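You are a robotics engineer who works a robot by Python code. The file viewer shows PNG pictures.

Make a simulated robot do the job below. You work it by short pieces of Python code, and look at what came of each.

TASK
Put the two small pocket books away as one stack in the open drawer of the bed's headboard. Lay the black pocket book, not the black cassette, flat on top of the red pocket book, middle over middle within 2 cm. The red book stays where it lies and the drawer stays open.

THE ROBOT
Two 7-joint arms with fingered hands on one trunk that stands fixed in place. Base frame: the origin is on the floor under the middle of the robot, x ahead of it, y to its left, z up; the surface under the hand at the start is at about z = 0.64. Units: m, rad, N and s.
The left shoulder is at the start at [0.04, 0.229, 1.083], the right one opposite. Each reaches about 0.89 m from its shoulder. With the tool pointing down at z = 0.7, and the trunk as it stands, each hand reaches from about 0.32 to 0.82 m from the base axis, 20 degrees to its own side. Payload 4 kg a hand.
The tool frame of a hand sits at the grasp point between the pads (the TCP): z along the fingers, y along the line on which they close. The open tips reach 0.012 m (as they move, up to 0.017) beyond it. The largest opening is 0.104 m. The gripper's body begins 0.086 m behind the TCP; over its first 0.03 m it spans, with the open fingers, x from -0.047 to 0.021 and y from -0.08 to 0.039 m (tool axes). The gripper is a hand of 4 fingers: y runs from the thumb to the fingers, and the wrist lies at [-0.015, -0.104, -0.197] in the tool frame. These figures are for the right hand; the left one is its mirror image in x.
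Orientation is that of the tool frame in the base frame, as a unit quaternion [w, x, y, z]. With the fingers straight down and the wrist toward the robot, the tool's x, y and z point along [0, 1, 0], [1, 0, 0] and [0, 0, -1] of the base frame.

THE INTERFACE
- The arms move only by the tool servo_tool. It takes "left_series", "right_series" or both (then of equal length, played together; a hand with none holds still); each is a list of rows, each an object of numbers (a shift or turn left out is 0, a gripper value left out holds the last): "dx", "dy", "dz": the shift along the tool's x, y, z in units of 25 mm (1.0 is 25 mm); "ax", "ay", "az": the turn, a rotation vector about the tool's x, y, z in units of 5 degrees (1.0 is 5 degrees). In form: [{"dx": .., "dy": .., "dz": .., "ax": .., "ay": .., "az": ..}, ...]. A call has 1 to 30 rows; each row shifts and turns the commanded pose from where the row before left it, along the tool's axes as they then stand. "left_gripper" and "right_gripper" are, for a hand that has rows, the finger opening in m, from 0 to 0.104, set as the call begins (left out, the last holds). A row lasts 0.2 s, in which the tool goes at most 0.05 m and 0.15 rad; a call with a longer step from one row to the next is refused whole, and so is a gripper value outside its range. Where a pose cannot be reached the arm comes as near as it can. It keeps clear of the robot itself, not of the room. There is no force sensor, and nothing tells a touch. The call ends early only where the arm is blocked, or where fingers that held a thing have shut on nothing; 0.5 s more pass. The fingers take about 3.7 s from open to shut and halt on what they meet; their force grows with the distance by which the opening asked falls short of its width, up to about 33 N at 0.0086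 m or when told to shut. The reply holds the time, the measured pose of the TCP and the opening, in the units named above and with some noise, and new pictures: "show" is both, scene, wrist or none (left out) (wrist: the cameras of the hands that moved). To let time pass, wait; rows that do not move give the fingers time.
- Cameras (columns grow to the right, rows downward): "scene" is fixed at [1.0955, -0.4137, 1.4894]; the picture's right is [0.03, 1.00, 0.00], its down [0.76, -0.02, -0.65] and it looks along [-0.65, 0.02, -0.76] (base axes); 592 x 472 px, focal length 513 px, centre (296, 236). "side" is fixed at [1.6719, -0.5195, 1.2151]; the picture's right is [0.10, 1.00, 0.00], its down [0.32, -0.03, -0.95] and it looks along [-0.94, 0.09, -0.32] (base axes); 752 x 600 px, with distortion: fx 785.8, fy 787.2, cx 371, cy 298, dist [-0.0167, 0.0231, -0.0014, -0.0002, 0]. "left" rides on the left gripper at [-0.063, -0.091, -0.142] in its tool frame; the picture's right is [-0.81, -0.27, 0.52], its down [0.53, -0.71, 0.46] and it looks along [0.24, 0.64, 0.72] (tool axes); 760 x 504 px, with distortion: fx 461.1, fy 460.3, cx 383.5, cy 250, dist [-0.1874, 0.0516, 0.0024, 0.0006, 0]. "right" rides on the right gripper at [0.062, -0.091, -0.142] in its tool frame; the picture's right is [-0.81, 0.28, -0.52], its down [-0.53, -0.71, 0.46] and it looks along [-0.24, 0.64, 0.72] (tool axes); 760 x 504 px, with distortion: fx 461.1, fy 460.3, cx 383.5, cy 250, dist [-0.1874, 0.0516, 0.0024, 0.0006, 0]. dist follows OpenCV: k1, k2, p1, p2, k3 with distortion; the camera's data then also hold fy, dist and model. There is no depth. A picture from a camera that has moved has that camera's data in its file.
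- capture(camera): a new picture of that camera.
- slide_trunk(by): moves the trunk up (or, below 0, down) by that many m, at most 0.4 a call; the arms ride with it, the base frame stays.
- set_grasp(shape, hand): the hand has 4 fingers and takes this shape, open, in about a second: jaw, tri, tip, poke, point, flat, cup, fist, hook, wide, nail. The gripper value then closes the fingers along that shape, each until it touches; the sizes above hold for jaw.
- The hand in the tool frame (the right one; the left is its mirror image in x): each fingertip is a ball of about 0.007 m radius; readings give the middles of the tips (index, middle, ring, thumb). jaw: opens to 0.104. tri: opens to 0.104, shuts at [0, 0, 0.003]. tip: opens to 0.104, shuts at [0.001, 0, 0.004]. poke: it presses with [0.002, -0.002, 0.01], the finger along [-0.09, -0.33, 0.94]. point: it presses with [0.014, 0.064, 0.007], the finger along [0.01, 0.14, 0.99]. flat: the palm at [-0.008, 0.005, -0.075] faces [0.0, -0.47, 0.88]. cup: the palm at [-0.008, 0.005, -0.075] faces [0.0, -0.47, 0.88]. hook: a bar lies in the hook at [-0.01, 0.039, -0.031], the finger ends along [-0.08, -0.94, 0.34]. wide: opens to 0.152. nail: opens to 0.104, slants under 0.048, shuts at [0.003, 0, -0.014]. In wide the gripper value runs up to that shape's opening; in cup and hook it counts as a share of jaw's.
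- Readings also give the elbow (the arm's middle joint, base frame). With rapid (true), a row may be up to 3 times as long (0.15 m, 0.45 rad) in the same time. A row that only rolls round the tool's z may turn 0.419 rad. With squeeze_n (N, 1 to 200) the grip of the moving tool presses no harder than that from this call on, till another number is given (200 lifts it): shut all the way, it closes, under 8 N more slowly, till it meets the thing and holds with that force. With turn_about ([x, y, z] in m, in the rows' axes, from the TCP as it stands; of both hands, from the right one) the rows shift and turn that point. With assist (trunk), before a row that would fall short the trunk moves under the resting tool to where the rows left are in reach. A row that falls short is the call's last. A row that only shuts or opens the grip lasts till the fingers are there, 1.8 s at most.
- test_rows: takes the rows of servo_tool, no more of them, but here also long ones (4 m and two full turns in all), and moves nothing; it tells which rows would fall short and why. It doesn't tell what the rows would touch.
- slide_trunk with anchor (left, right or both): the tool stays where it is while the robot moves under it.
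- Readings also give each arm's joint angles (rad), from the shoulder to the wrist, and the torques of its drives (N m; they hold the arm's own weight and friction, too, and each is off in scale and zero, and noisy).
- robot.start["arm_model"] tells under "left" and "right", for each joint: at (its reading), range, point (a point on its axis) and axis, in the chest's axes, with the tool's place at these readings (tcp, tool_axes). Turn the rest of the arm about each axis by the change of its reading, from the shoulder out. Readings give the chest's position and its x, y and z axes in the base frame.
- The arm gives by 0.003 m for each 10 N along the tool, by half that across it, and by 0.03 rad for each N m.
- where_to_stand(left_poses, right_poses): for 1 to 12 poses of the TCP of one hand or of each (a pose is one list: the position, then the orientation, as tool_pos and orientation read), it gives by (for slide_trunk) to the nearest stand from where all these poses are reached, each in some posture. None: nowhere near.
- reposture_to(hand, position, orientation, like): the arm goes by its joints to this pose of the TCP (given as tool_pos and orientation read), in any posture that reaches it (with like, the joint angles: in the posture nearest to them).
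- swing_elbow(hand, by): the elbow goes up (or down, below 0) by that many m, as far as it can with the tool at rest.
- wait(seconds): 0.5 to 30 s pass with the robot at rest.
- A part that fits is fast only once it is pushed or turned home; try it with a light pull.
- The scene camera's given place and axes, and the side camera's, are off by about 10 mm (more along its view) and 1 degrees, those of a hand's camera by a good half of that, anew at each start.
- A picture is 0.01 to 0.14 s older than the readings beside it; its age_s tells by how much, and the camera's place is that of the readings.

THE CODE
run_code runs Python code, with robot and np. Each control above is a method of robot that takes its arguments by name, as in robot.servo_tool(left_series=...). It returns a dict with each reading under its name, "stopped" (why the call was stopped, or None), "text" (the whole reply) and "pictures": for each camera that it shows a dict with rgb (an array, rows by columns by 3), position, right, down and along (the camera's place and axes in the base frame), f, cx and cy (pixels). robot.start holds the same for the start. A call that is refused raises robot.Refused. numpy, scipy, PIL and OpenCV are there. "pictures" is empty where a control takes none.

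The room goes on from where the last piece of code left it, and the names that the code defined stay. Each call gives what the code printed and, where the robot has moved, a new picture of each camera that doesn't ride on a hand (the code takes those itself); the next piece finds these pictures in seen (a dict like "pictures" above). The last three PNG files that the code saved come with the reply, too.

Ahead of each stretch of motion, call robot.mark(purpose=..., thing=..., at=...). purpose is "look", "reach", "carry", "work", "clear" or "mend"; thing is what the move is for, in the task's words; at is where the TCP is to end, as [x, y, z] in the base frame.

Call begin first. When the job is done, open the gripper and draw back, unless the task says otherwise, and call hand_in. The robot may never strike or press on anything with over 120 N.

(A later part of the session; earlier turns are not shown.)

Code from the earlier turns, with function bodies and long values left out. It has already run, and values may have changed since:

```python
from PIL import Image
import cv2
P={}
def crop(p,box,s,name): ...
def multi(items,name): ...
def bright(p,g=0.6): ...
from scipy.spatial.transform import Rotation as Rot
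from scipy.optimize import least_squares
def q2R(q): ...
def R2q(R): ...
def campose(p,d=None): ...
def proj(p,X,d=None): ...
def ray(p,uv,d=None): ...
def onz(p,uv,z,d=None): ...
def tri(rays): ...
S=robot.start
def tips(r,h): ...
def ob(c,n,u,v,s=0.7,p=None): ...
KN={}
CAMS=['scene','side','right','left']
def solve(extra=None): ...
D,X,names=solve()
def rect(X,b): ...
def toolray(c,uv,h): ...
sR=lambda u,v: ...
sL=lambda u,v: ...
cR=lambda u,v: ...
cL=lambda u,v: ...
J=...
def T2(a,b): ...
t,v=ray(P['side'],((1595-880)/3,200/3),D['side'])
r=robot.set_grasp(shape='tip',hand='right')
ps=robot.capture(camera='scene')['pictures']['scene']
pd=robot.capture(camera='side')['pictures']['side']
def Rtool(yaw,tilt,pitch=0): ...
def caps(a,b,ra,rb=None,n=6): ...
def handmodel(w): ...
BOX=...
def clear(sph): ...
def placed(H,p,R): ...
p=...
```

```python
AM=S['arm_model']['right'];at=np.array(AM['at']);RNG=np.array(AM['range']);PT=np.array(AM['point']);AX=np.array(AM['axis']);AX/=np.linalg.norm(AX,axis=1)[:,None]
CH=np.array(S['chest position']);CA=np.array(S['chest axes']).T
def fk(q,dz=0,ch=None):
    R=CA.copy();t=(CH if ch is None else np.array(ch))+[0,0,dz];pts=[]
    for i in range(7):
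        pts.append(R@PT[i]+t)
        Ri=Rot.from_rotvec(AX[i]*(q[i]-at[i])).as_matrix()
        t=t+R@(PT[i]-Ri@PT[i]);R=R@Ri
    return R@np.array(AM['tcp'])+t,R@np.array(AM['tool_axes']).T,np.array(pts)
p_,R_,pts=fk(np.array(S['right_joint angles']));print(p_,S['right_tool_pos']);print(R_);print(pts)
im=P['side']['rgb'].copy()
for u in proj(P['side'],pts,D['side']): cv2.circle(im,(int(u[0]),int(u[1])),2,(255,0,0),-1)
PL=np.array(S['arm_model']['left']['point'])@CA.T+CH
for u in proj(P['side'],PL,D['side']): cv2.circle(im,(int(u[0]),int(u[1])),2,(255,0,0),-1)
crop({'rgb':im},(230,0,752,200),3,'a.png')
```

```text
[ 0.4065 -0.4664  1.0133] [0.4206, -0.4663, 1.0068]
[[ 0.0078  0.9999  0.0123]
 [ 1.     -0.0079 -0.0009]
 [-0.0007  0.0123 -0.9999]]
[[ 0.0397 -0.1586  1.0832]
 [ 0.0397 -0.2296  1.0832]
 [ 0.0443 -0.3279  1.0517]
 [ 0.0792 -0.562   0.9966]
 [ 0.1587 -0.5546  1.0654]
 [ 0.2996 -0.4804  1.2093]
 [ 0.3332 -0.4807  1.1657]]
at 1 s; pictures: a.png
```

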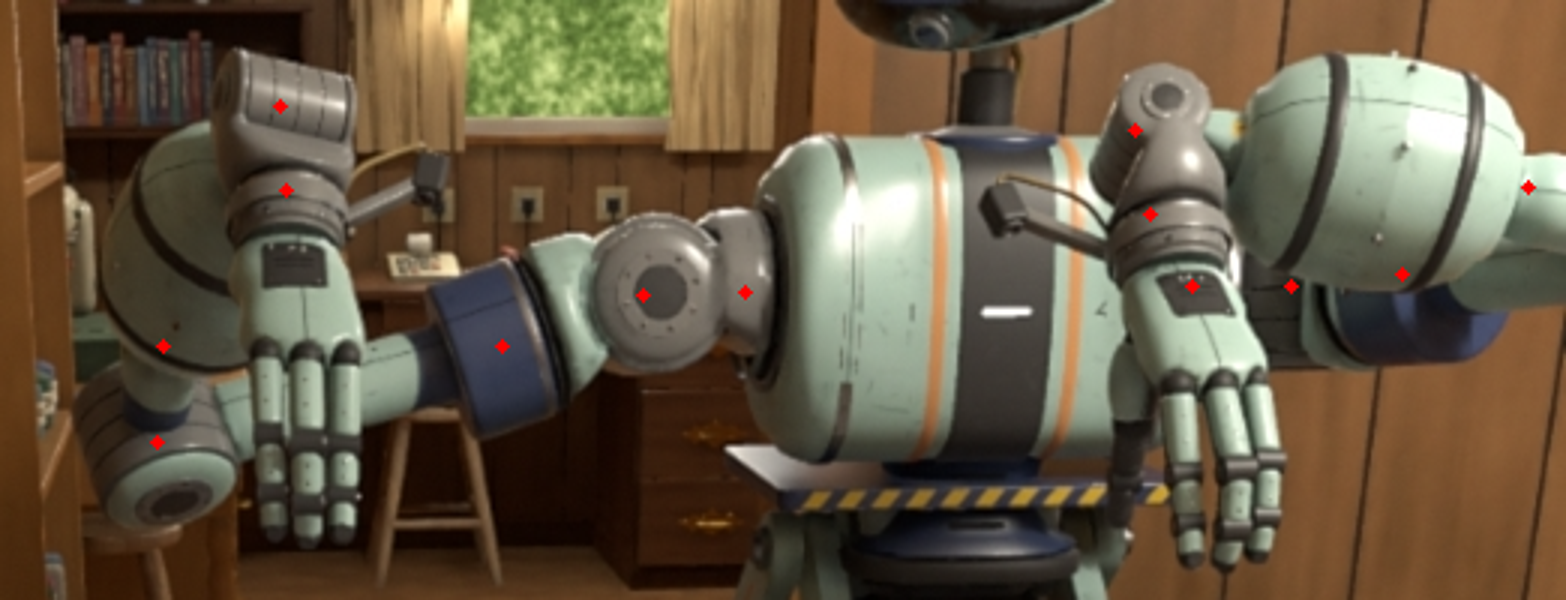

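```python
p0,R0_,_=fk(np.array(S['right_joint angles']))
OFFp=R0_.T@(np.array(S['right_tool_pos'])-p0);OFFR=R0_.T@q2R(S['right_orientation'])
def FK(q,dz=0,ch=None):
    p,R,pts=fk(q,dz,ch);return p+R@OFFp,R@OFFR,pts
def ik(p,R,q0,dz,w=0.003,q3=None):
    def f(q):
        a,b,pts=FK(q,dz);r=np.r_[(a-p),0.2*Rot.from_matrix(b.T@R).as_rotvec(),w*(q-q0)]
        return r if q3 is None else np.r_[r,0.1*(q[2]-q3)]
    s=least_squares(f,np.clip(q0,RNG[:,0]+.03,RNG[:,1]-.03),bounds=(RNG[:,0]+.02,RNG[:,1]-.02))
    return s.x,np.linalg.norm(s.fun[:6])
def armsph(pts):
    a,b=pts[4],pts[5];u=(b-a)/np.linalg.norm(b-a)
    return {'fore':np.array(caps(a+u*.04,a+u*.11,.07)+caps(a+u*.15,b,.04)),'elbow':np.array([list(pts[3])+[.065]])}
qs=np.array(S['right_joint angles'])
for dz in [-.05,-.1,-.15,-.2]:
  for name,p,R in [('pick0',[.636,-.394,.65],Rtool(0,35)),('pick90',[.636,-.394,.65],Rtool(90,35)),('place',[.612,-.695,.78],Rtool(22,35))]:
    for q3 in [-1.5,-.8,0,.6]:
        q,e=ik(np.array(p),R,qs,dz,1e-4,q3);pts=FK(q,dz)[2]
        if e<.003: print(dz,name,q.round(2),round(e,4),pts[3].round(3),clear(armsph(pts))[0])
```

```text
-0.05 pick0 [ 1.11  0.83 -1.5   1.51  0.36 -1.22  0.8 ] 0.0 [ 0.268 -0.464  0.922] (0.1253, 'fore', 'front')
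-0.05 pick0 [ 0.68  0.69 -0.8   1.51  0.1  -1.3   0.42] 0.0 [ 0.231 -0.432  0.829] (0.1462, 'fore', 'front')
-0.05 pick0 [ 0.43  0.16 -0.    1.51 -0.34 -1.23 -0.23] 0.0 [ 0.21  -0.283  0.737] (0.2171, 'fore', 'front')
-0.05 pick0 [ 0.58 -0.32  0.6   1.51 -0.64 -0.96 -0.77] 0.0 [ 0.243 -0.138  0.769] (0.2425, 'fore', 'front')
-0.05 pick90 [ 1.13  0.97 -1.5   1.01  2.46 -0.82 -2.29] 0.0 [ 0.239 -0.497  0.942] (0.0018, 'fore', 'front')
-0.05 pick90 [ 0.79  0.88 -0.8   1.01  1.94 -1.01 -2.11] 0.0 [ 0.223 -0.482  0.883] (0.0006, 'fore', 'front')
-0.05 pick90 [ 0.61  0.56 -0.    1.01  1.27 -1.39 -2.1 ] 0.0 [ 0.233 -0.413  0.812] (0.0178, 'fore', 'front')
-0.05 pick90 [ 0.72  0.25  0.6   1.01  0.65 -1.68 -2.3 ] 0.0 [ 0.276 -0.33   0.802] (0.0178, 'fore', 'front')
-0.05 place [ 1.34  1.29 -1.5   1.09  1.51 -0.54 -0.75] 0.0 [ 0.162 -0.552  1.006] (0.0336, 'fore', 'post')
-0.05 place [ 0.88  1.22 -0.8   1.09  1.29 -0.7  -0.8 ] 0.0 [ 0.16  -0.546  0.962] (0.0336, 'fore', 'post')
-0.05 place [ 0.62  0.93 -0.    1.09  0.88 -1.01 -1.02] 0.0 [ 0.185 -0.506  0.884] (0.0336, 'fore', 'post')
-0.05 place [ 0.78  0.55  0.6   1.09  0.36 -1.26 -1.4 ] 0.0 [ 0.257 -0.426  0.849] (0.0336, 'fore', 'post')
-0.1 pick0 [ 1.2   0.88 -1.5   1.6   0.43 -1.29  0.75] 0.0 [ 0.267 -0.475  0.897] (0.1172, 'fore', 'front')
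-0.1 pick0 [ 0.75  0.73 -0.8   1.6   0.18 -1.4   0.39] 0.0 [ 0.239 -0.444  0.799] (0.138, 'fore', 'front')
-0.1 pick0 [ 0.48  0.17 -0.    1.6  -0.32 -1.35 -0.29] 0.0 [ 0.225 -0.287  0.697] (0.2148, 'fore', 'front')
-0.1 pick0 [ 0.64 -0.34  0.6   1.6  -0.66 -1.07 -0.83] 0.0 [ 0.257 -0.13   0.733] (0.2425, 'fore', 'front')
-0.1 pick90 [ 1.22  1.04 -1.5   1.12  2.38 -0.84 -2.16] 0.0 [ 0.229 -0.511  0.916] (-0.0049, 'fore', 'front')
-0.1 pick90 [ 0.84  0.95 -0.8   1.12  1.92 -1.05 -1.99] 0.0 [ 0.217 -0.496  0.853] (-0.0047, 'fore', 'front')
-0.1 pick90 [ 0.64  0.6  -0.    1.12  1.28 -1.46 -1.98] 0.0 [ 0.234 -0.423  0.772] (0.0178, 'fore', 'front')
-0.1 pick90 [ 0.76  0.24  0.6   1.12  0.63 -1.79 -2.22] 0.0 [ 0.285 -0.328  0.76 ] (0.0178, 'fore', 'front')
-0.1 place [ 1.45  1.31 -1.5   1.12  1.49 -0.65 -0.75] 0.0 [ 0.157 -0.555  0.971] (0.0336, 'fore', 'post')
-0.1 place [ 0.98  1.25 -0.8   1.12  1.28 -0.81 -0.79] 0.0 [ 0.16  -0.549  0.929] (0.0336, 'fore', 'post')
-0.1 place [ 0.71  0.95 -0.    1.12  0.86 -1.12 -1.  ] 0.0 [ 0.193 -0.51   0.851] (0.0336, 'fore', 'post')
-0.1 place [ 0.87  0.56  0.6   1.12  0.29 -1.36 -1.39] 0.0 [ 0.272 -0.427  0.821] (0.0281, 'fore', 'front')
-0.15 pick0 [ 1.3   0.91 -1.5   1.66  0.51 -1.35  0.71] 0.0 [ 0.267 -0.483  0.871] (0.1114, 'fore', 'front')
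-0.15 pick0 [ 0.83  0.77 -0.8   1.66  0.25 -1.49  0.36] 0.0 [ 0.248 -0.453  0.77 ] (0.1312, 'fore', 'front')
-0.15 pick0 [ 0.55  0.18 -0.    1.66 -0.3  -1.47 -0.34] 0.0 [ 0.244 -0.29   0.66 ] (0.2128, 'fore', 'front')
-0.15 pick0 [ 0.72 -0.36  0.6   1.66 -0.69 -1.17 -0.89] 0.0 [ 0.274 -0.124  0.702] (0.2425, 'fore', 'front')
-0.15 pick90 [ 1.31  1.08 -1.5   1.2   2.32 -0.88 -2.04] 0.0 [ 0.222 -0.52   0.887] (-0.0099, 'fore', 'front')
-0.15 pick90 [ 0.91  0.99 -0.8   1.2   1.9  -1.09 -1.89] 0.0 [ 0.216 -0.506  0.822] (-0.0078, 'fore', 'front')
-0.15 pick90 [ 0.68  0.62 -0.    1.2   1.28 -1.52 -1.88] 0.0 [ 0.24  -0.431  0.736] (0.0141, 'fore', 'front')
-0.15 pick90 [ 0.82  0.23  0.6   1.2   0.62 -1.88 -2.14] 0.0 [ 0.298 -0.327  0.725] (0.0178, 'fore', 'front')
-0.15 place [ 1.57  1.31 -1.5   1.12  1.47 -0.77 -0.76] 0.0 [ 0.157 -0.555  0.935] (0.0336, 'fore', 'post')
-0.15 place [ 1.1   1.25 -0.8   1.12  1.26 -0.93 -0.81] 0.0 [ 0.165 -0.55   0.893] (0.0336, 'fore', 'post')
-0.15 place [ 0.83  0.95 -0.    1.12  0.82 -1.23 -1.  ] 0.0 [ 0.207 -0.51   0.82 ] (0.0336, 'fore', 'post')
-0.15 place [-0.89  1.94  0.6   1.12  1.89 -0.52 -0.81] 0.0 [ 0.163 -0.545  1.001] (0.0336, 'fore', 'post')
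-0.2 pick0 [ 1.4   0.93 -1.5   1.7   0.59 -1.41  0.65] 0.0 [ 0.267 -0.487  0.845] (0.1078, 'fore', 'front')
-0.2 pick0 [ 0.92  0.79 -0.8   1.7   0.32 -1.57  0.32] 0.0 [ 0.258 -0.458  0.743] (0.1258, 'fore', 'front')
-0.2 pick0 [ 0.64  0.18 -0.    1.7  -0.29 -1.58 -0.39] 0.0 [ 0.265 -0.292  0.629] (0.2112, 'fore', 'front')
-0.2 pick0 [ 0.81 -0.37  0.6   1.7  -0.73 -1.27 -0.94] 0.0 [ 0.293 -0.12   0.675] (0.2425, 'fore', 'front')
-0.2 pick90 [ 1.41  1.11 -1.5   1.24  2.27 -0.94 -1.94] 0.0 [ 0.217 -0.525  0.856] (-0.0132, 'fore', 'front')
-0.2 pick90 [ 0.99  1.02 -0.8   1.24  1.89 -1.15 -1.81] 0.0 [ 0.217 -0.512  0.791] (-0.0101, 'fore', 'front')
-0.2 pick90 [ 0.75  0.64 -0.    1.24  1.29 -1.59 -1.8 ] 0.0 [ 0.25  -0.436  0.703] (0.011, 'fore', 'front')
-0.2 pick90 [ 0.89  0.23  0.6   1.24  0.59 -1.97 -2.08] 0.0 [ 0.313 -0.326  0.695] (0.0178, 'fore', 'front')
-0.2 place [ 1.69  1.29 -1.5   1.09  1.46 -0.88 -0.79] 0.0 [ 0.162 -0.552  0.9  ] (0.0336, 'fore', 'post')
-0.2 place [ 1.23  1.23 -0.8   1.09  1.23 -1.05 -0.83] 0.0 [ 0.175 -0.547  0.858] (0.0336, 'fore', 'post')
-0.2 place [ 0.97  0.93 -0.    1.09  0.76 -1.34 -1.03] 0.0 [ 0.226 -0.506  0.792] (0.0336, 'fore', 'post')
-0.2 place [-0.79  1.96  0.6   1.09  1.9  -0.63 -0.83] 0.0 [ 0.161 -0.542  0.968] (0.0336, 'fore', 'post')
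at 1 s; pictures: none, as the robot has not moved
```

```python
from scipy.spatial.transform import Slerp
from scipy.interpolate import CubicSpline, PchipInterpolator
def rows_of(poses):
    out=[]
    for (p0,R0),(p1,R1) in zip(poses[:-1],poses[1:]):
        d=R0.T@(np.array(p1)-p0)/.025;a=np.degrees(Rot.from_matrix(R0.T@R1).as_rotvec())/5
        out.append(dict(zip(['dx','dy','dz','ax','ay','az'],map(float,np.r_[d,a]))))
    return out
def ease(n,k=1.0):
    s=np.linspace(0,1,n+1);return k*(3*s**2-2*s**3)+(1-k)*s
def bez(pts,s):
    pts=[np.array(p,float) for p in pts]
    while len(pts)>1: pts=[a*(1-s)+b*s for a,b in zip(pts[:-1],pts[1:])]
    return pts[0]
def path(ctrl,Ra,Rb,n,k=.7):
    sl=Slerp([0,1],Rot.from_matrix([Ra,Rb]))
    return [(bez(ctrl,s),sl(min(1,s)).as_matrix()) for s in ease(n,k)]
def meas(n=8):
    rs=[robot.capture(camera='right') for _ in range(n)]
    return np.mean([r['right_tool_pos'] for r in rs],0),Rot.from_matrix([q2R(r['right_orientation']) for r in rs]).mean().as_matrix(),rs
pc,Rc,rs=meas();print(pc,np.std([r['right_tool_pos'] for r in rs],0),R2q(Rc),rs[-1]['time'])
Rg=Rtool(0.15,35,-1.0)
pg=np.array([.6361,-.3941,.648])-Rg@np.array([.0005,0,.003])
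pre=pg+[0,0,.055]
ps_=path([pc,pc+[.12,.04,-.08],pre+[0,0,.1],pre],Rc,Rg,15)
print(robot.test_rows(right_series=rows_of(ps_+[(pg,Rg)]))['text'])
Rp=Rtool(22,35,-1.0)
print(robot.test_rows(right_series=rows_of(ps_+[(pg,Rg),(pg+[0,0,.1],Rg),(np.array([.61,-.46,.86]),Rg),(np.array([.60,-.65,.86]),Rp),(np.array([.612,-.695,.78]),Rp)]))['text'])
```

```text
Traceback (most recent call last):
  File "code13", line 22, in <module>
    pc,Rc,rs=meas();print(pc,np.std([r['right_tool_pos'] for r in rs],0),R2q(Rc),rs[-1]['time'])
             ~~~~^^
  File "code13", line 21, in meas
    return np.mean([r['right_tool_pos'] for r in rs],0),Rot.from_matrix([q2R(r['right_orientation']) for r in rs]).mean().as_matrix(),rs
                    ~^^^^^^^^^^^^^^^^^^
KeyError: 'right_tool_pos'
at 1 s; pictures: none, as the robot has not moved
```

```python
pc=(np.array(S['right_tool_pos'])+r['right_tool_pos'])/2;Rc=Rot.from_matrix([q2R(S['right_orientation']),q2R(r['right_orientation'])]).mean().as_matrix()
Rg=Rtool(0.15,35,-1.0)
pg=np.array([.6361,-.3941,.648])-Rg@np.array([.0005,0,.003])
pre=pg+[0,0,.055]
ps_=path([pc,pc+[.12,.04,-.08],pre+[0,0,.1],pre],Rc,Rg,15)
print(robot.test_rows(right_series=rows_of(ps_+[(pg,Rg)]))['text'])
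Rp=Rtool(22,35,-1.0)
print(robot.test_rows(right_series=rows_of(ps_+[(pg,Rg),(pg+[0,0,.1],Rg),(np.array([.61,-.46,.86]),Rg),(np.array([.60,-.65,.86]),Rp),(np.array([.612,-.695,.78]),Rp)]))['text'])
print([robot.capture(camera='right')['pictures']['right']['position'] for _ in range(3)])
```

```text
every row is in reach
right fingertips at the last pose, as now bent (base frame): [[0.693, -0.393, 0.65], [0.63, -0.376, 0.691], [0.626, -0.384, 0.707], [0.576, -0.394, 0.649]]
every row is in reach
right fingertips at the last pose, as now bent (base frame): [[0.665, -0.674, 0.779], [0.6, -0.681, 0.82], [0.599, -0.69, 0.836], [0.556, -0.718, 0.778]]
[array([ 0.3302, -0.4032,  1.148 ]), array([ 0.3302, -0.4032,  1.148 ]), array([ 0.3302, -0.4032,  1.148 ])]
at 1 s; pictures: scene, side
```

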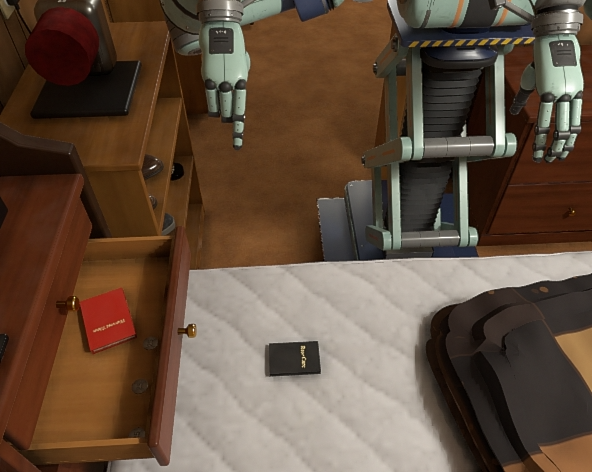

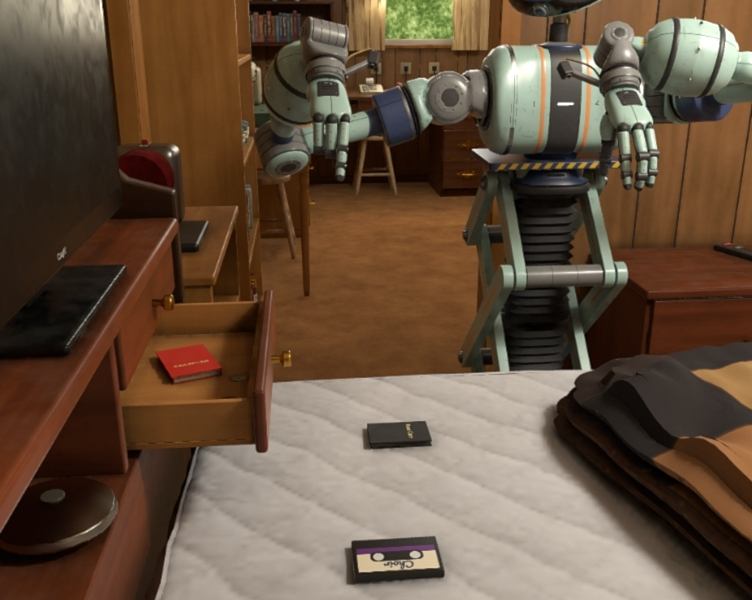

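```python
CMD=[pc,Rc]
def go(poses,**kw):
    r=robot.servo_tool(right_series=rows_of(poses),show='wrist',**kw)
    CMD[0],CMD[1]=np.array(poses[-1][0]),poses[-1][1]
    print('stopped',r['stopped'],'t',r['time'])
    print('pos',r['right_tool_pos'],'err',np.array(r['right_tool_pos'])-CMD[0],'rot err deg',np.degrees(Rot.from_matrix(q2R(r['right_orientation'])@CMD[1].T).as_rotvec()))
    print('grip',r['right_grip_width'],'tips tool',r['right_fingertips'][0],r['right_fingertips'][3],'tips base',tips(r,'right')[[0,3]].round(4).tolist())
    print('q',r['right_joint angles'],'tau',r['right_joint torques'],'elbow',r['right_elbow'],'chest',r['chest position'])
    Image.fromarray(bright(r['pictures']['right'],.8)['rgb']).resize((1520,1008),Image.BICUBIC).save('w.png')
    return r
pre=pg+[0,0,.04]
robot.mark(purpose="reach",thing="black pocket book",at=[float(v) for v in pg.round(3)])
r1=go(path([pc,pc+[.12,.04,-.08],pre+[0,0,.1],pre],Rc,Rg,15),right_gripper=0.078)
```

```text
stopped None t 5.2
pos [0.6355, -0.3907, 0.692] err [-0.0005  0.0021  0.0013] rot err deg [-0.0798 -0.0336  0.3452]
grip 0.075 tips tool [0.0, 0.0457, 0.0035] [0.0004, -0.047, 0.0028] tips base [[0.6813, -0.3923, 0.69], [0.5886, -0.3924, 0.6886]]
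q [0.672, 0.686, -0.803, 1.494, 0.084, -1.274, 0.44] tau [15.6, 6.61, 6.92, 5.05, -0.71, 0.18, -0.02] elbow [0.2298, -0.4316, 0.8757] chest [0.0145, -0.0006, 1.0828]
at 5 s; pictures: scene, side, w.png
```

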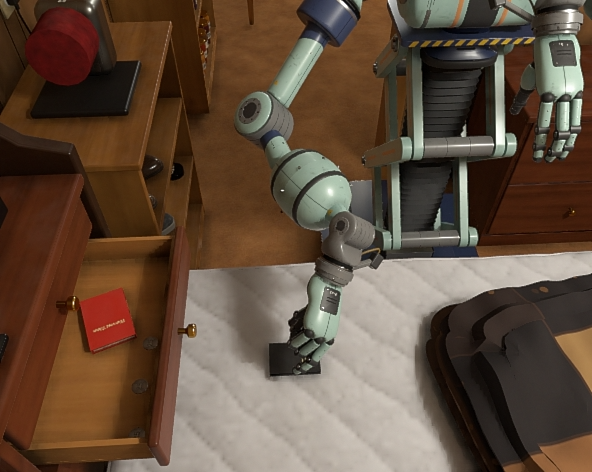

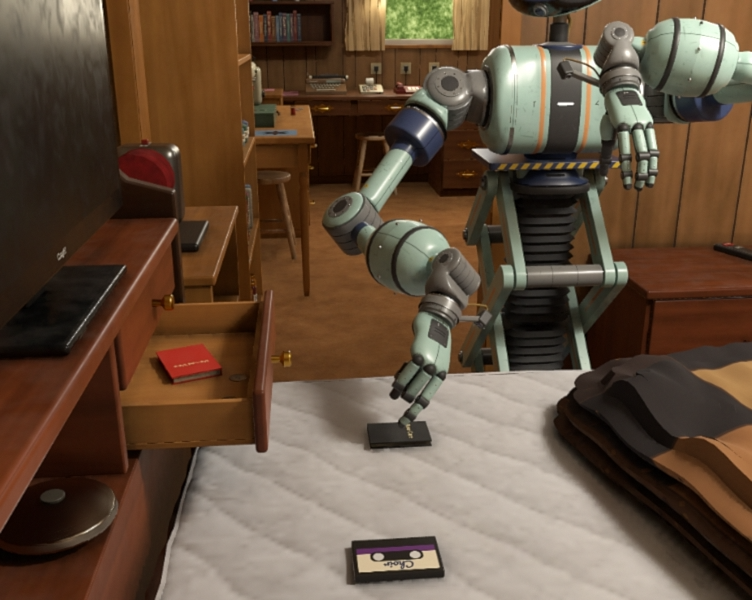

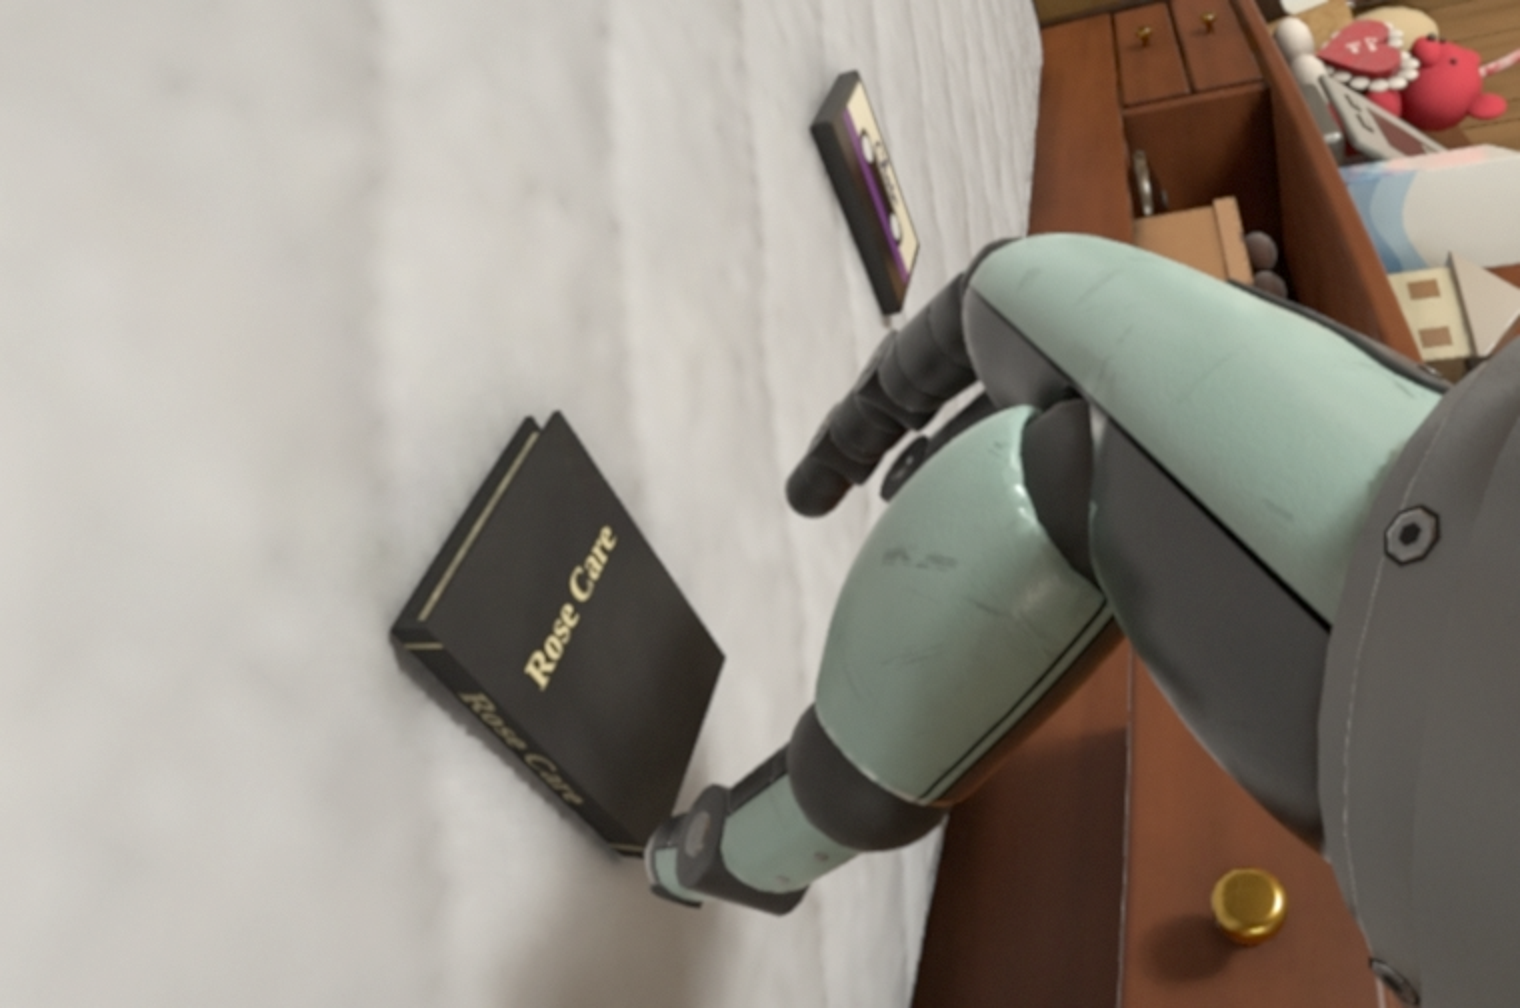

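```python
w1=r1['pictures']['right'];s1=dict(seen)
for n in ['bA','bB','bC','bD','bB_','bC_','bA_','h1','h2','k1']: print(n,(2*proj(w1,X[n],D['right'])[0]).round(1))
T=tips(r1,'right');print(2*proj(w1,T[[0,3]],D['right']))
print(proj(s1['scene'],T[0],D['scene']),proj(s1['side'],T[0],D['side']))
multi([(bright(s1['scene']),(260,320,340,390),10),(bright(s1['side']),(360,385,450,455),10)],'a.png')
multi([(bright(w1),(180,190,450,470),5)],'b.png')
```

```text
bA [655.5 871.7]
bB [429.8 649.5]
bC [561.8 425.3]
bD [726.4 670.3]
bB_ [393.9 649.3]
bC_ [529.7 430.1]
bA_ [625.8 868. ]
h1 [869.3 154. ]
h2 [896.6 232.7]
k1 [1250.4  915.3]
[[814.6967 499.2509]
 [687.1372 874.6043]]
[[296.5308 369.8353]] [[403.762  421.9083]]
at 5 s; pictures: a.png, b.png
```

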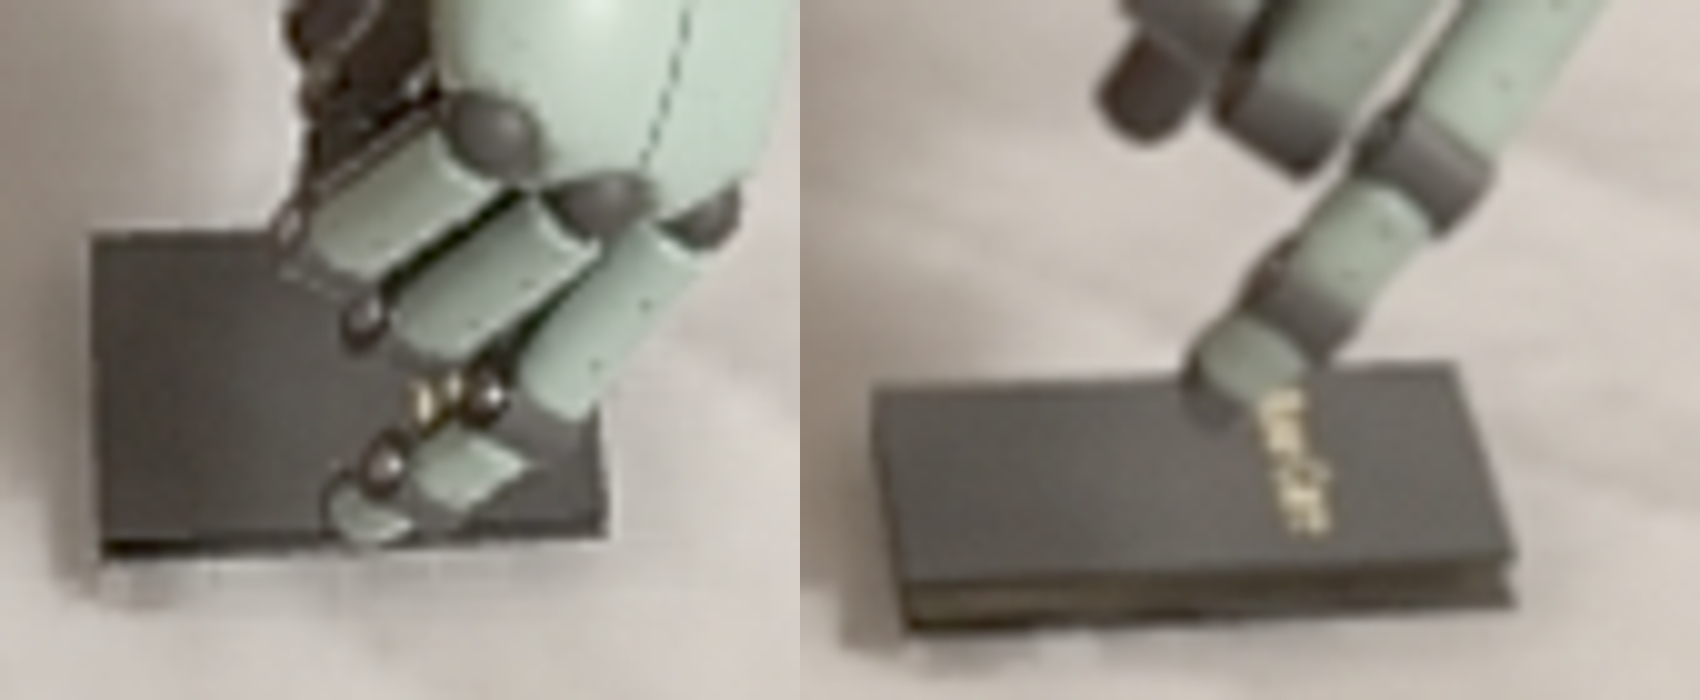

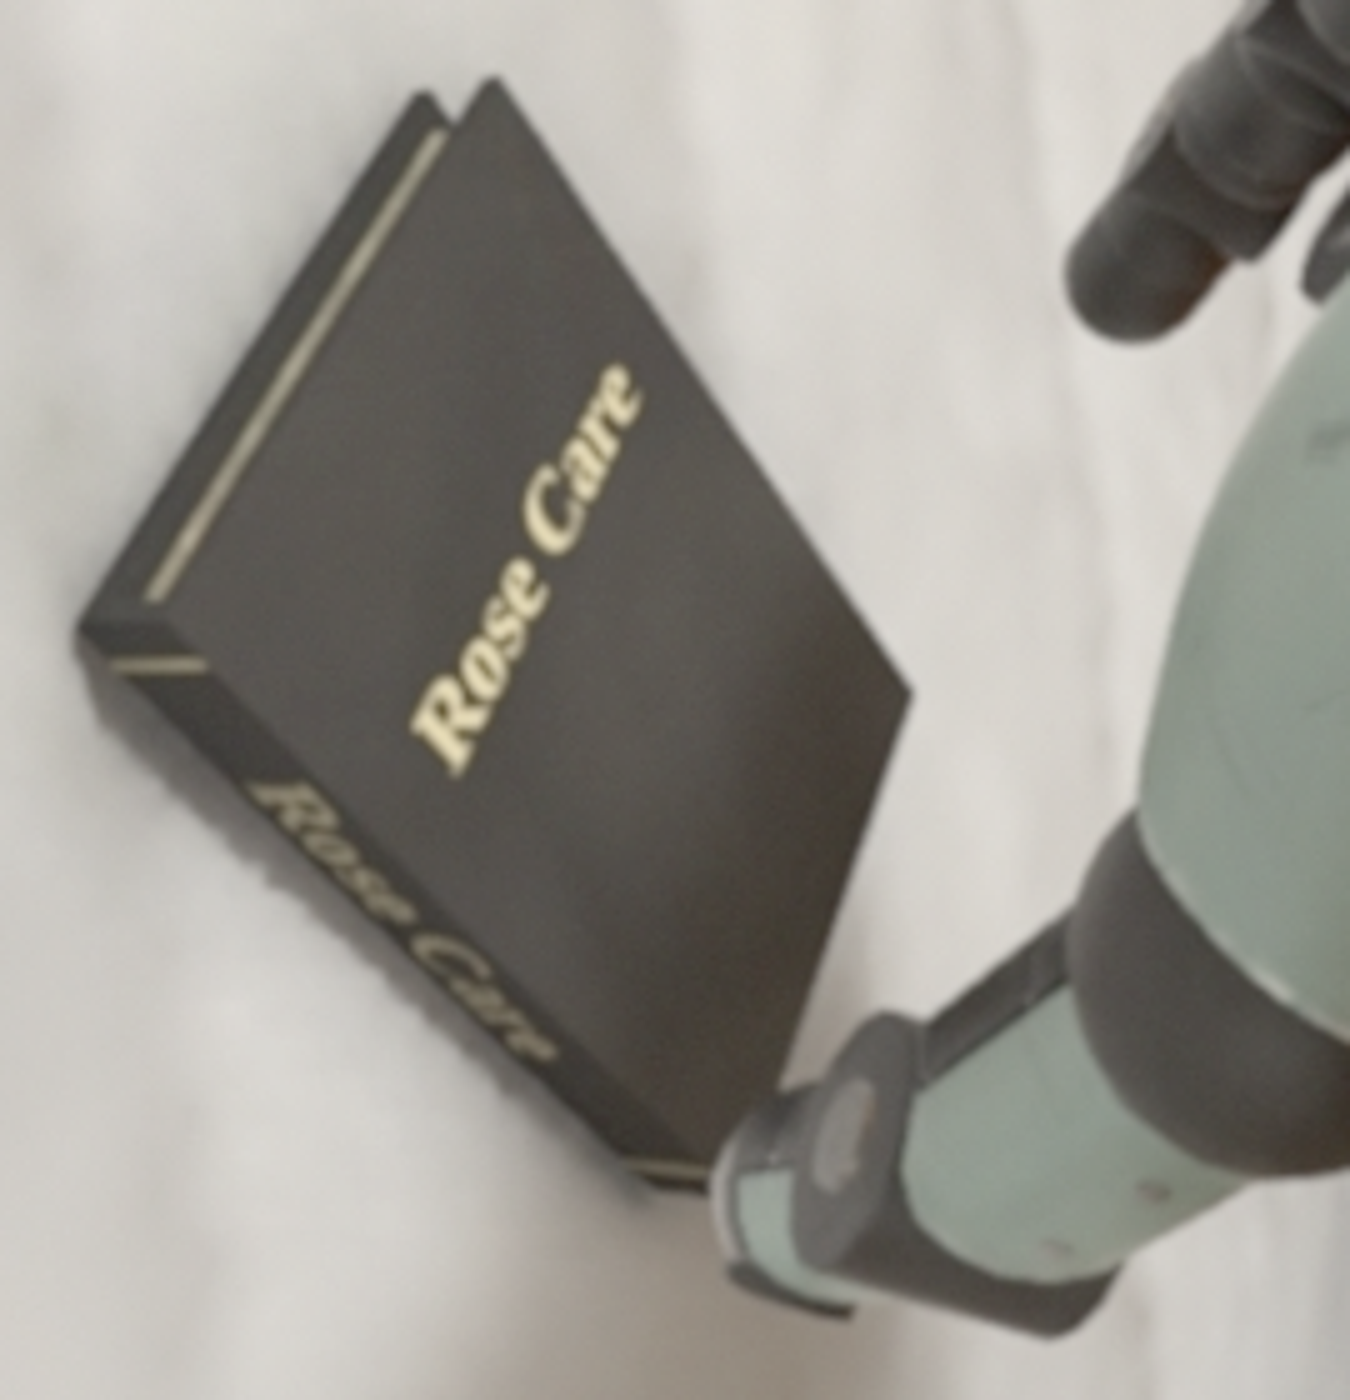

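```python
for n,u,v in [('bC',497,70),('bC_',420,86),('bB',160,622),('bB_',72,627),('bD',914,692),('bA_',645,1186)]: ob('right',n,180+u/5,190+v/5,1.0,w1)
ob('right','h1',868/2,149/2,1,w1);ob('right','h2',895/2,227/2,1,w1);ob('right','k1',1247/2,906/2,1.5,w1)
KN['i1']=T[0];KN['t1']=T[3]
ob('right','i1',180+1135/5,190+273/5,1.5,w1)
ob('side','i1',360+42.6,385+38.5,1,s1['side']);ob('scene','i1',260+35.2,320+50,1.2,s1['scene'])
D,X,names=solve()
for c in CAMS: print(c,D[c])
for n in names: print(n,X[n])
rect(X,'b');rect(X,'r')
print(2*proj(w1,T[[0,3]],D['right']))
print(FK(np.array(r1['right_joint angles']))[0])
```

```text
res right right3 [  1.2642 -19.4782]
res side i1 [ 0.3078 -1.9624]
scene [ 0.0048 -0.007   0.015   0.0097  0.0081  0.0169]
side [ 0.002  -0.0011 -0.0036 -0.0014 -0.0142  0.0017]
right [ 0.0015  0.0071 -0.0096  0.0098 -0.0033  0.0081]
left [-0.0014 -0.0092  0.0087 -0.0001 -0.0048  0.0024]
bA [ 0.6073 -0.4376  0.6497]
bA_ [ 0.6074 -0.4377  0.6395]
bB [ 0.6065 -0.3484  0.6495]
bB_ [ 0.6065 -0.3486  0.6399]
bC [ 0.6669 -0.3478  0.6496]
bC_ [ 0.667  -0.3478  0.6407]
bD [ 0.6672 -0.4378  0.6498]
bD_ [ 0.6672 -0.4378  0.6409]
coin [ 0.6583 -0.6221  0.758 ]
f1 [ 0.4676 -0.5831  0.8214]
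f2 [ 0.8421 -0.5801  0.8216]
f3 [ 0.8413 -0.5813  0.7433]
h1 [ 0.9286 -0.4082  0.6511]
h2 [ 0.9287 -0.4501  0.651 ]
k1 [ 0.6534 -0.5533  0.7814]
k2 [ 0.653  -0.7084  0.8707]
rA [ 0.5797 -0.7481  0.7683]
rB [ 0.553  -0.6828  0.7684]
rC [ 0.6457 -0.6455  0.7683]
rC_ [ 0.6458 -0.6457  0.7573]
rD [ 0.673  -0.7102  0.7683]
rD_ [ 0.6731 -0.7102  0.7578]
s1 [ 0.4529 -0.7221  0.9375]
u1 [ 0.4656 -0.734   0.8313]
u2 [ 0.8411 -0.7308  0.8316]
w1 [ 0.4768 -0.5995  0.8063]
w2 [ 0.8295 -0.5949  0.8065]
b centre [ 0.637  -0.3929  0.6497] AB 0.08961601579987943 90.34602949384424 AD 0.06012753890186477 0.2551534182392943
r centre [ 0.6129 -0.6966  0.7683] AB 0.0703663237232612 112.57839955684753 AD 0.10030939514896263 21.98520948441645
[[813.383  490.5677]
 [685.4156 861.5099]]
[ 0.6402 -0.3948  0.6953]
at 5 s; pictures: none, as the robot has not moved
```

```python
Rg=Rtool(0.1,35,-0.4)
mid=np.array([.0002,-.0006,.0032])
pg=np.array([.637,-.393,.6475])-Rg@mid-np.array([-.0003,.0015,.0009])
r2=go(path([CMD[0],pg],CMD[1],Rg,6,1.0))
```

```text
stopped None t 6.8
pos [0.6371, -0.3921, 0.6507] err [-0.0008  0.0007  0.0014] rot err deg [ 0.0025 -0.2388 -0.2386]
grip 0.0751 tips tool [0.0, 0.0457, 0.0035] [-0.0011, -0.0479, 0.0027] tips base [[0.6828, -0.3942, 0.6483], [0.5892, -0.3944, 0.6486]]
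q [0.656, 0.646, -0.84, 1.384, 0.04, -1.196, 0.49] tau [15.07, 6.07, 5.84, 4.03, -0.48, 0.14, -0.03] elbow [0.234, -0.4194, 0.8658] chest [0.0144, -0.0004, 1.0823]
at 7 s; pictures: scene, side, w.png
```

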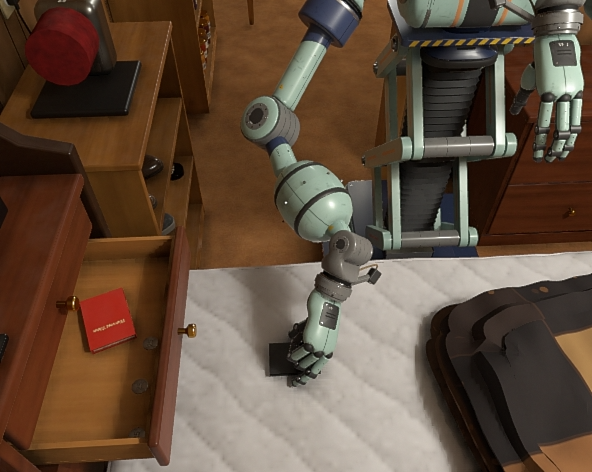

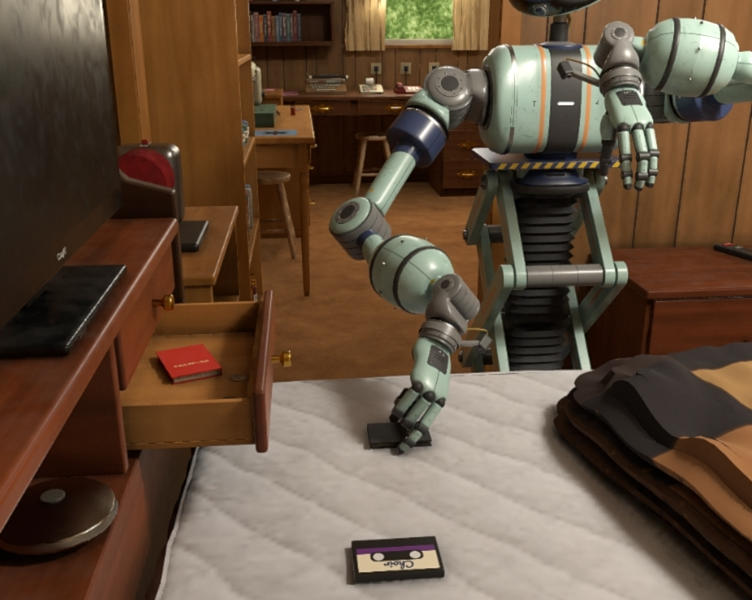

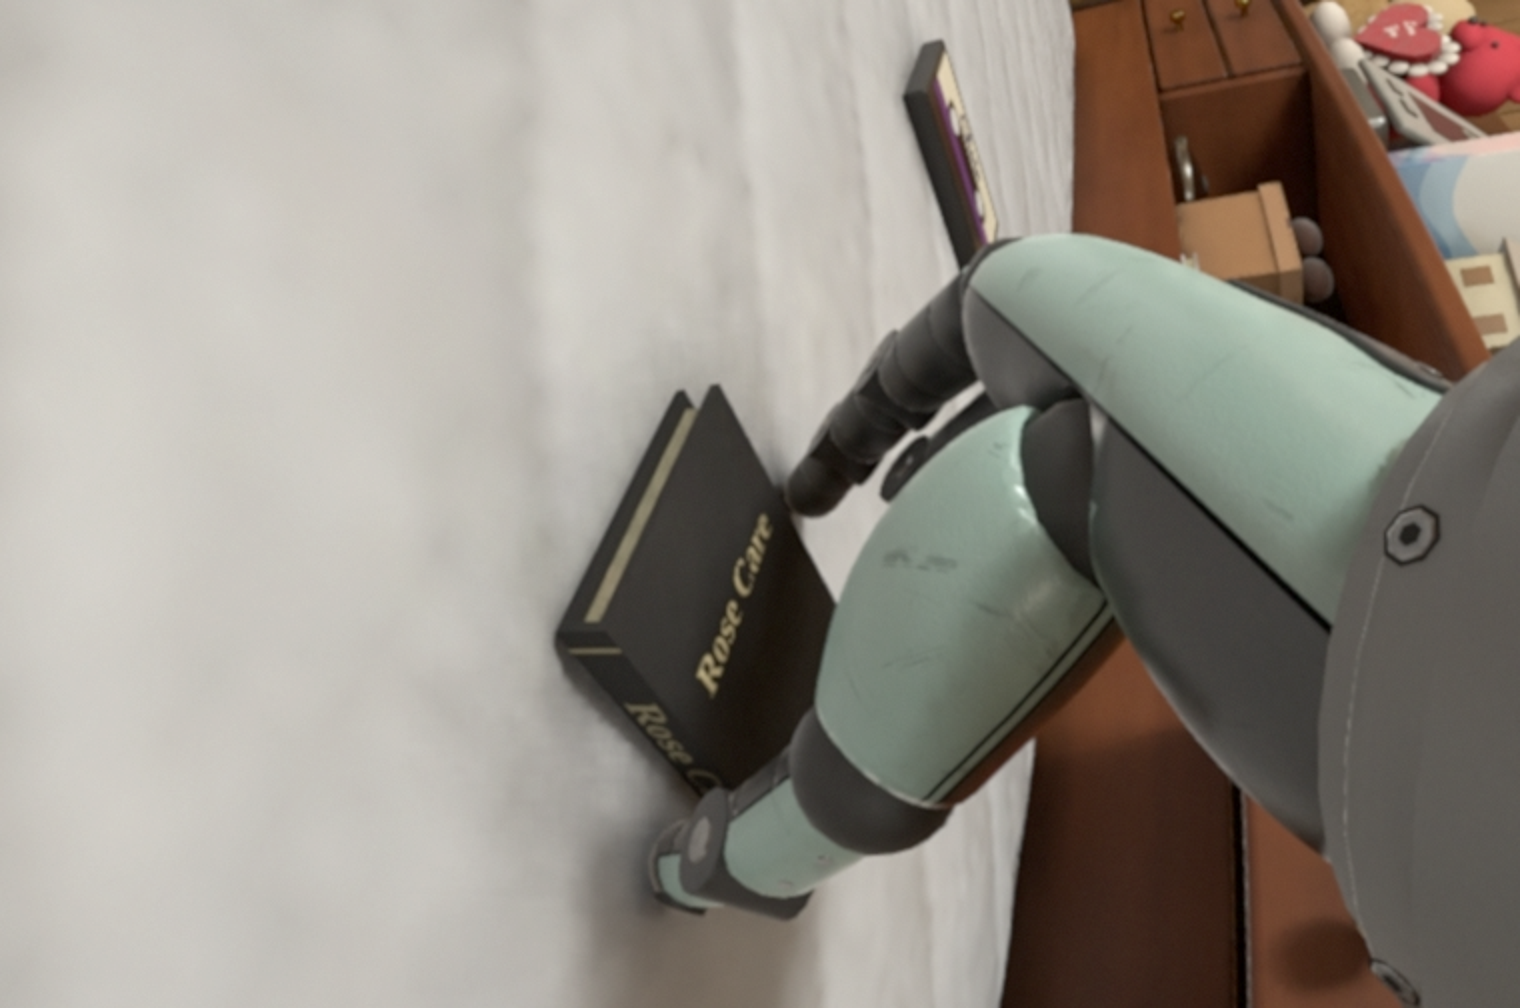

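```python
w2=r2['pictures']['right'];s2=dict(seen);T2_=tips(r2,'right')
for n in ['bB','bC','bB_','bC_']: print(n,(2*proj(w2,X[n],D['right'])[0]).round(1))
print(proj(s2['scene'],T2_[0],D['scene']),proj(s2['side'],T2_[0],D['side']))
multi([(bright(s2['scene']),(260,325,340,395),10),(bright(s2['side']),(360,395,450,465),10)],'a.png')
multi([(bright(w2),(260,180,460,480),4)],'b.png')
```

```text
bB [609.2 623.3]
bC [722.7 375.2]
bB_ [560.9 624.9]
bC_ [684.2 381.7]
[[294.9457 381.4763]] [[401.513  448.0157]]
at 7 s; pictures: a.png, b.png
```

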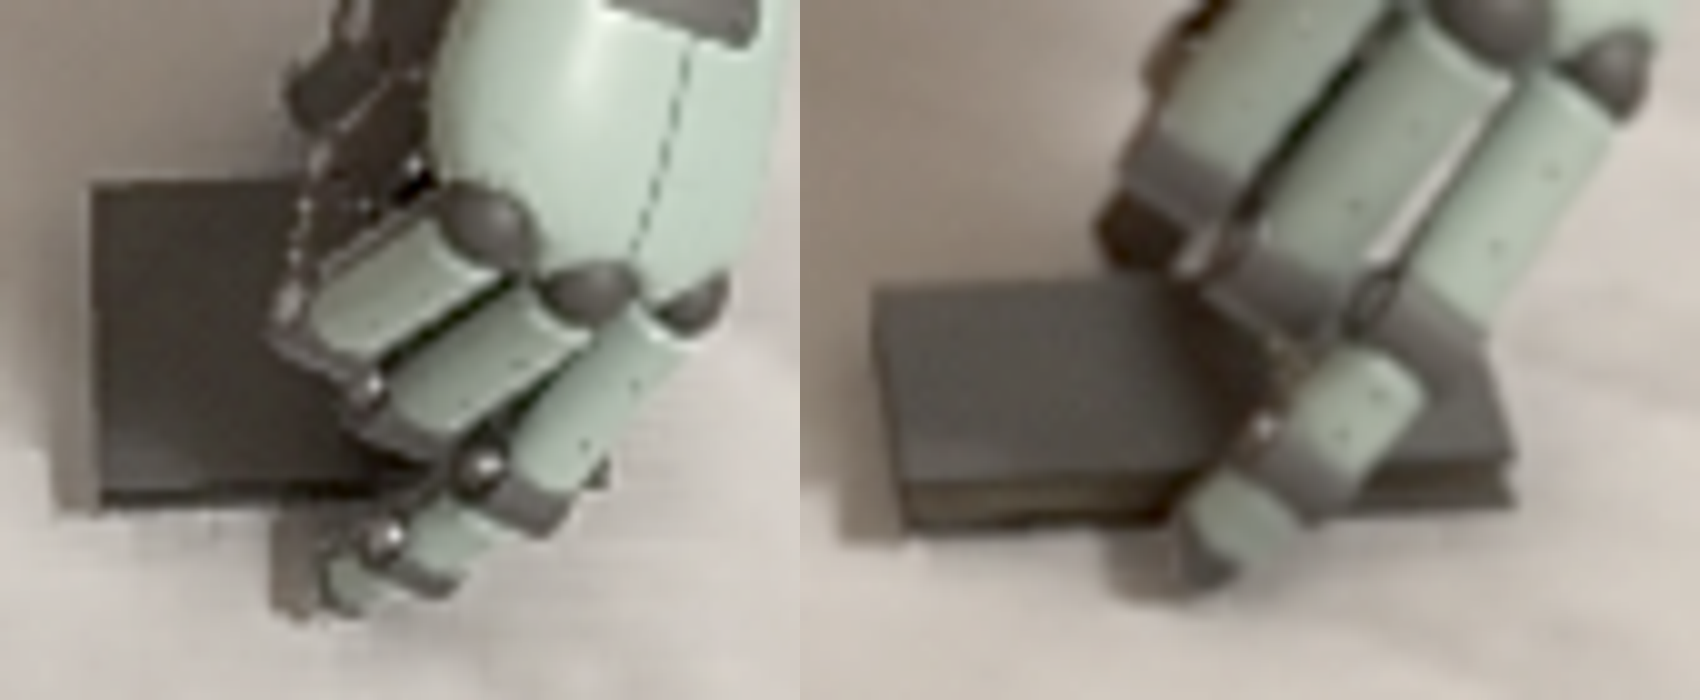

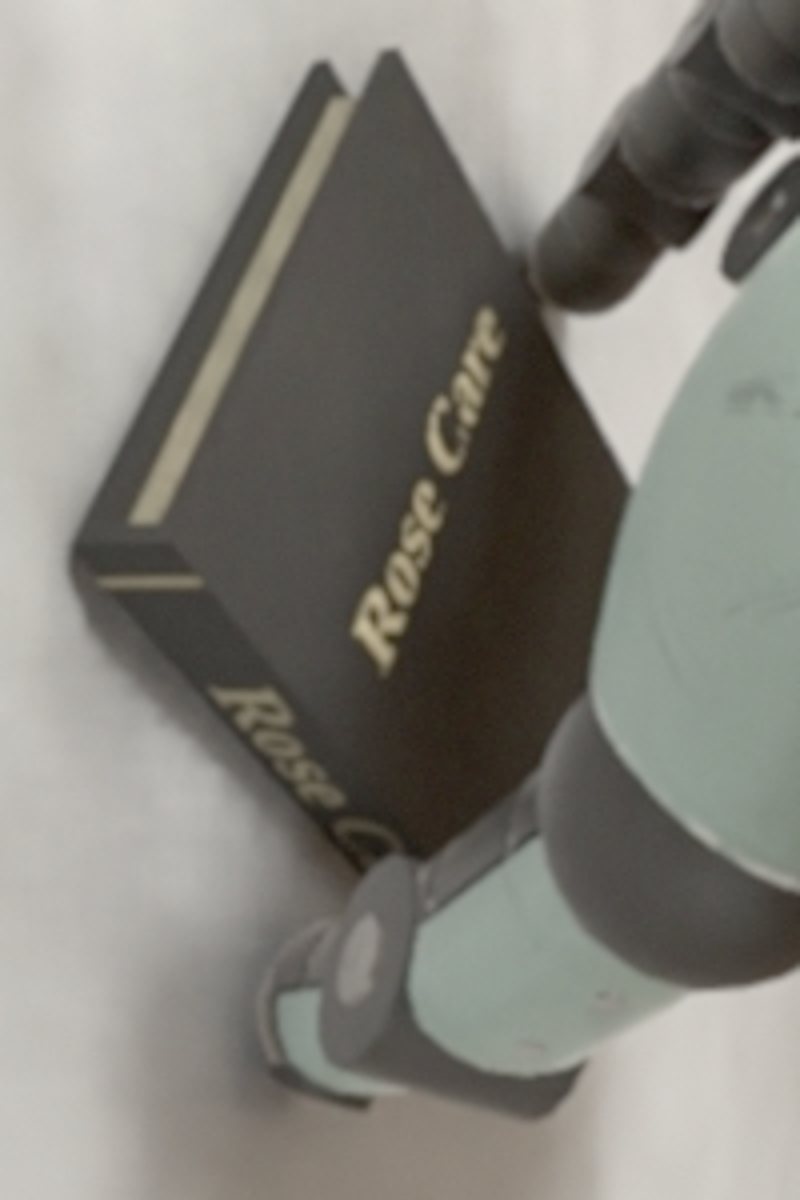

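```python
hold=lambda n:[(CMD[0],CMD[1])]*(n+1)
r3=go(hold(1),right_gripper=0.0,squeeze_n=9)
```

```text
stopped None t 8.5
pos [0.6366, -0.3917, 0.6509] err [-0.0013  0.0011  0.0016] rot err deg [-0.0748 -0.1614 -0.2632]
grip 0.0542 tips tool [-0.0004, 0.0328, 0.0036] [-0.0018, -0.0373, 0.0031] tips base [[0.6694, -0.3942, 0.6485], [0.5993, -0.3948, 0.649]]
q [0.656, 0.646, -0.84, 1.386, 0.04, -1.197, 0.489] tau [13.96, 6.76, 5.73, 3.97, -0.52, 0.08, 0.03] elbow [0.234, -0.4194, 0.8658] chest [0.0143, -0.0003, 1.0823]
at 8 s; pictures: scene, side, w.png
```

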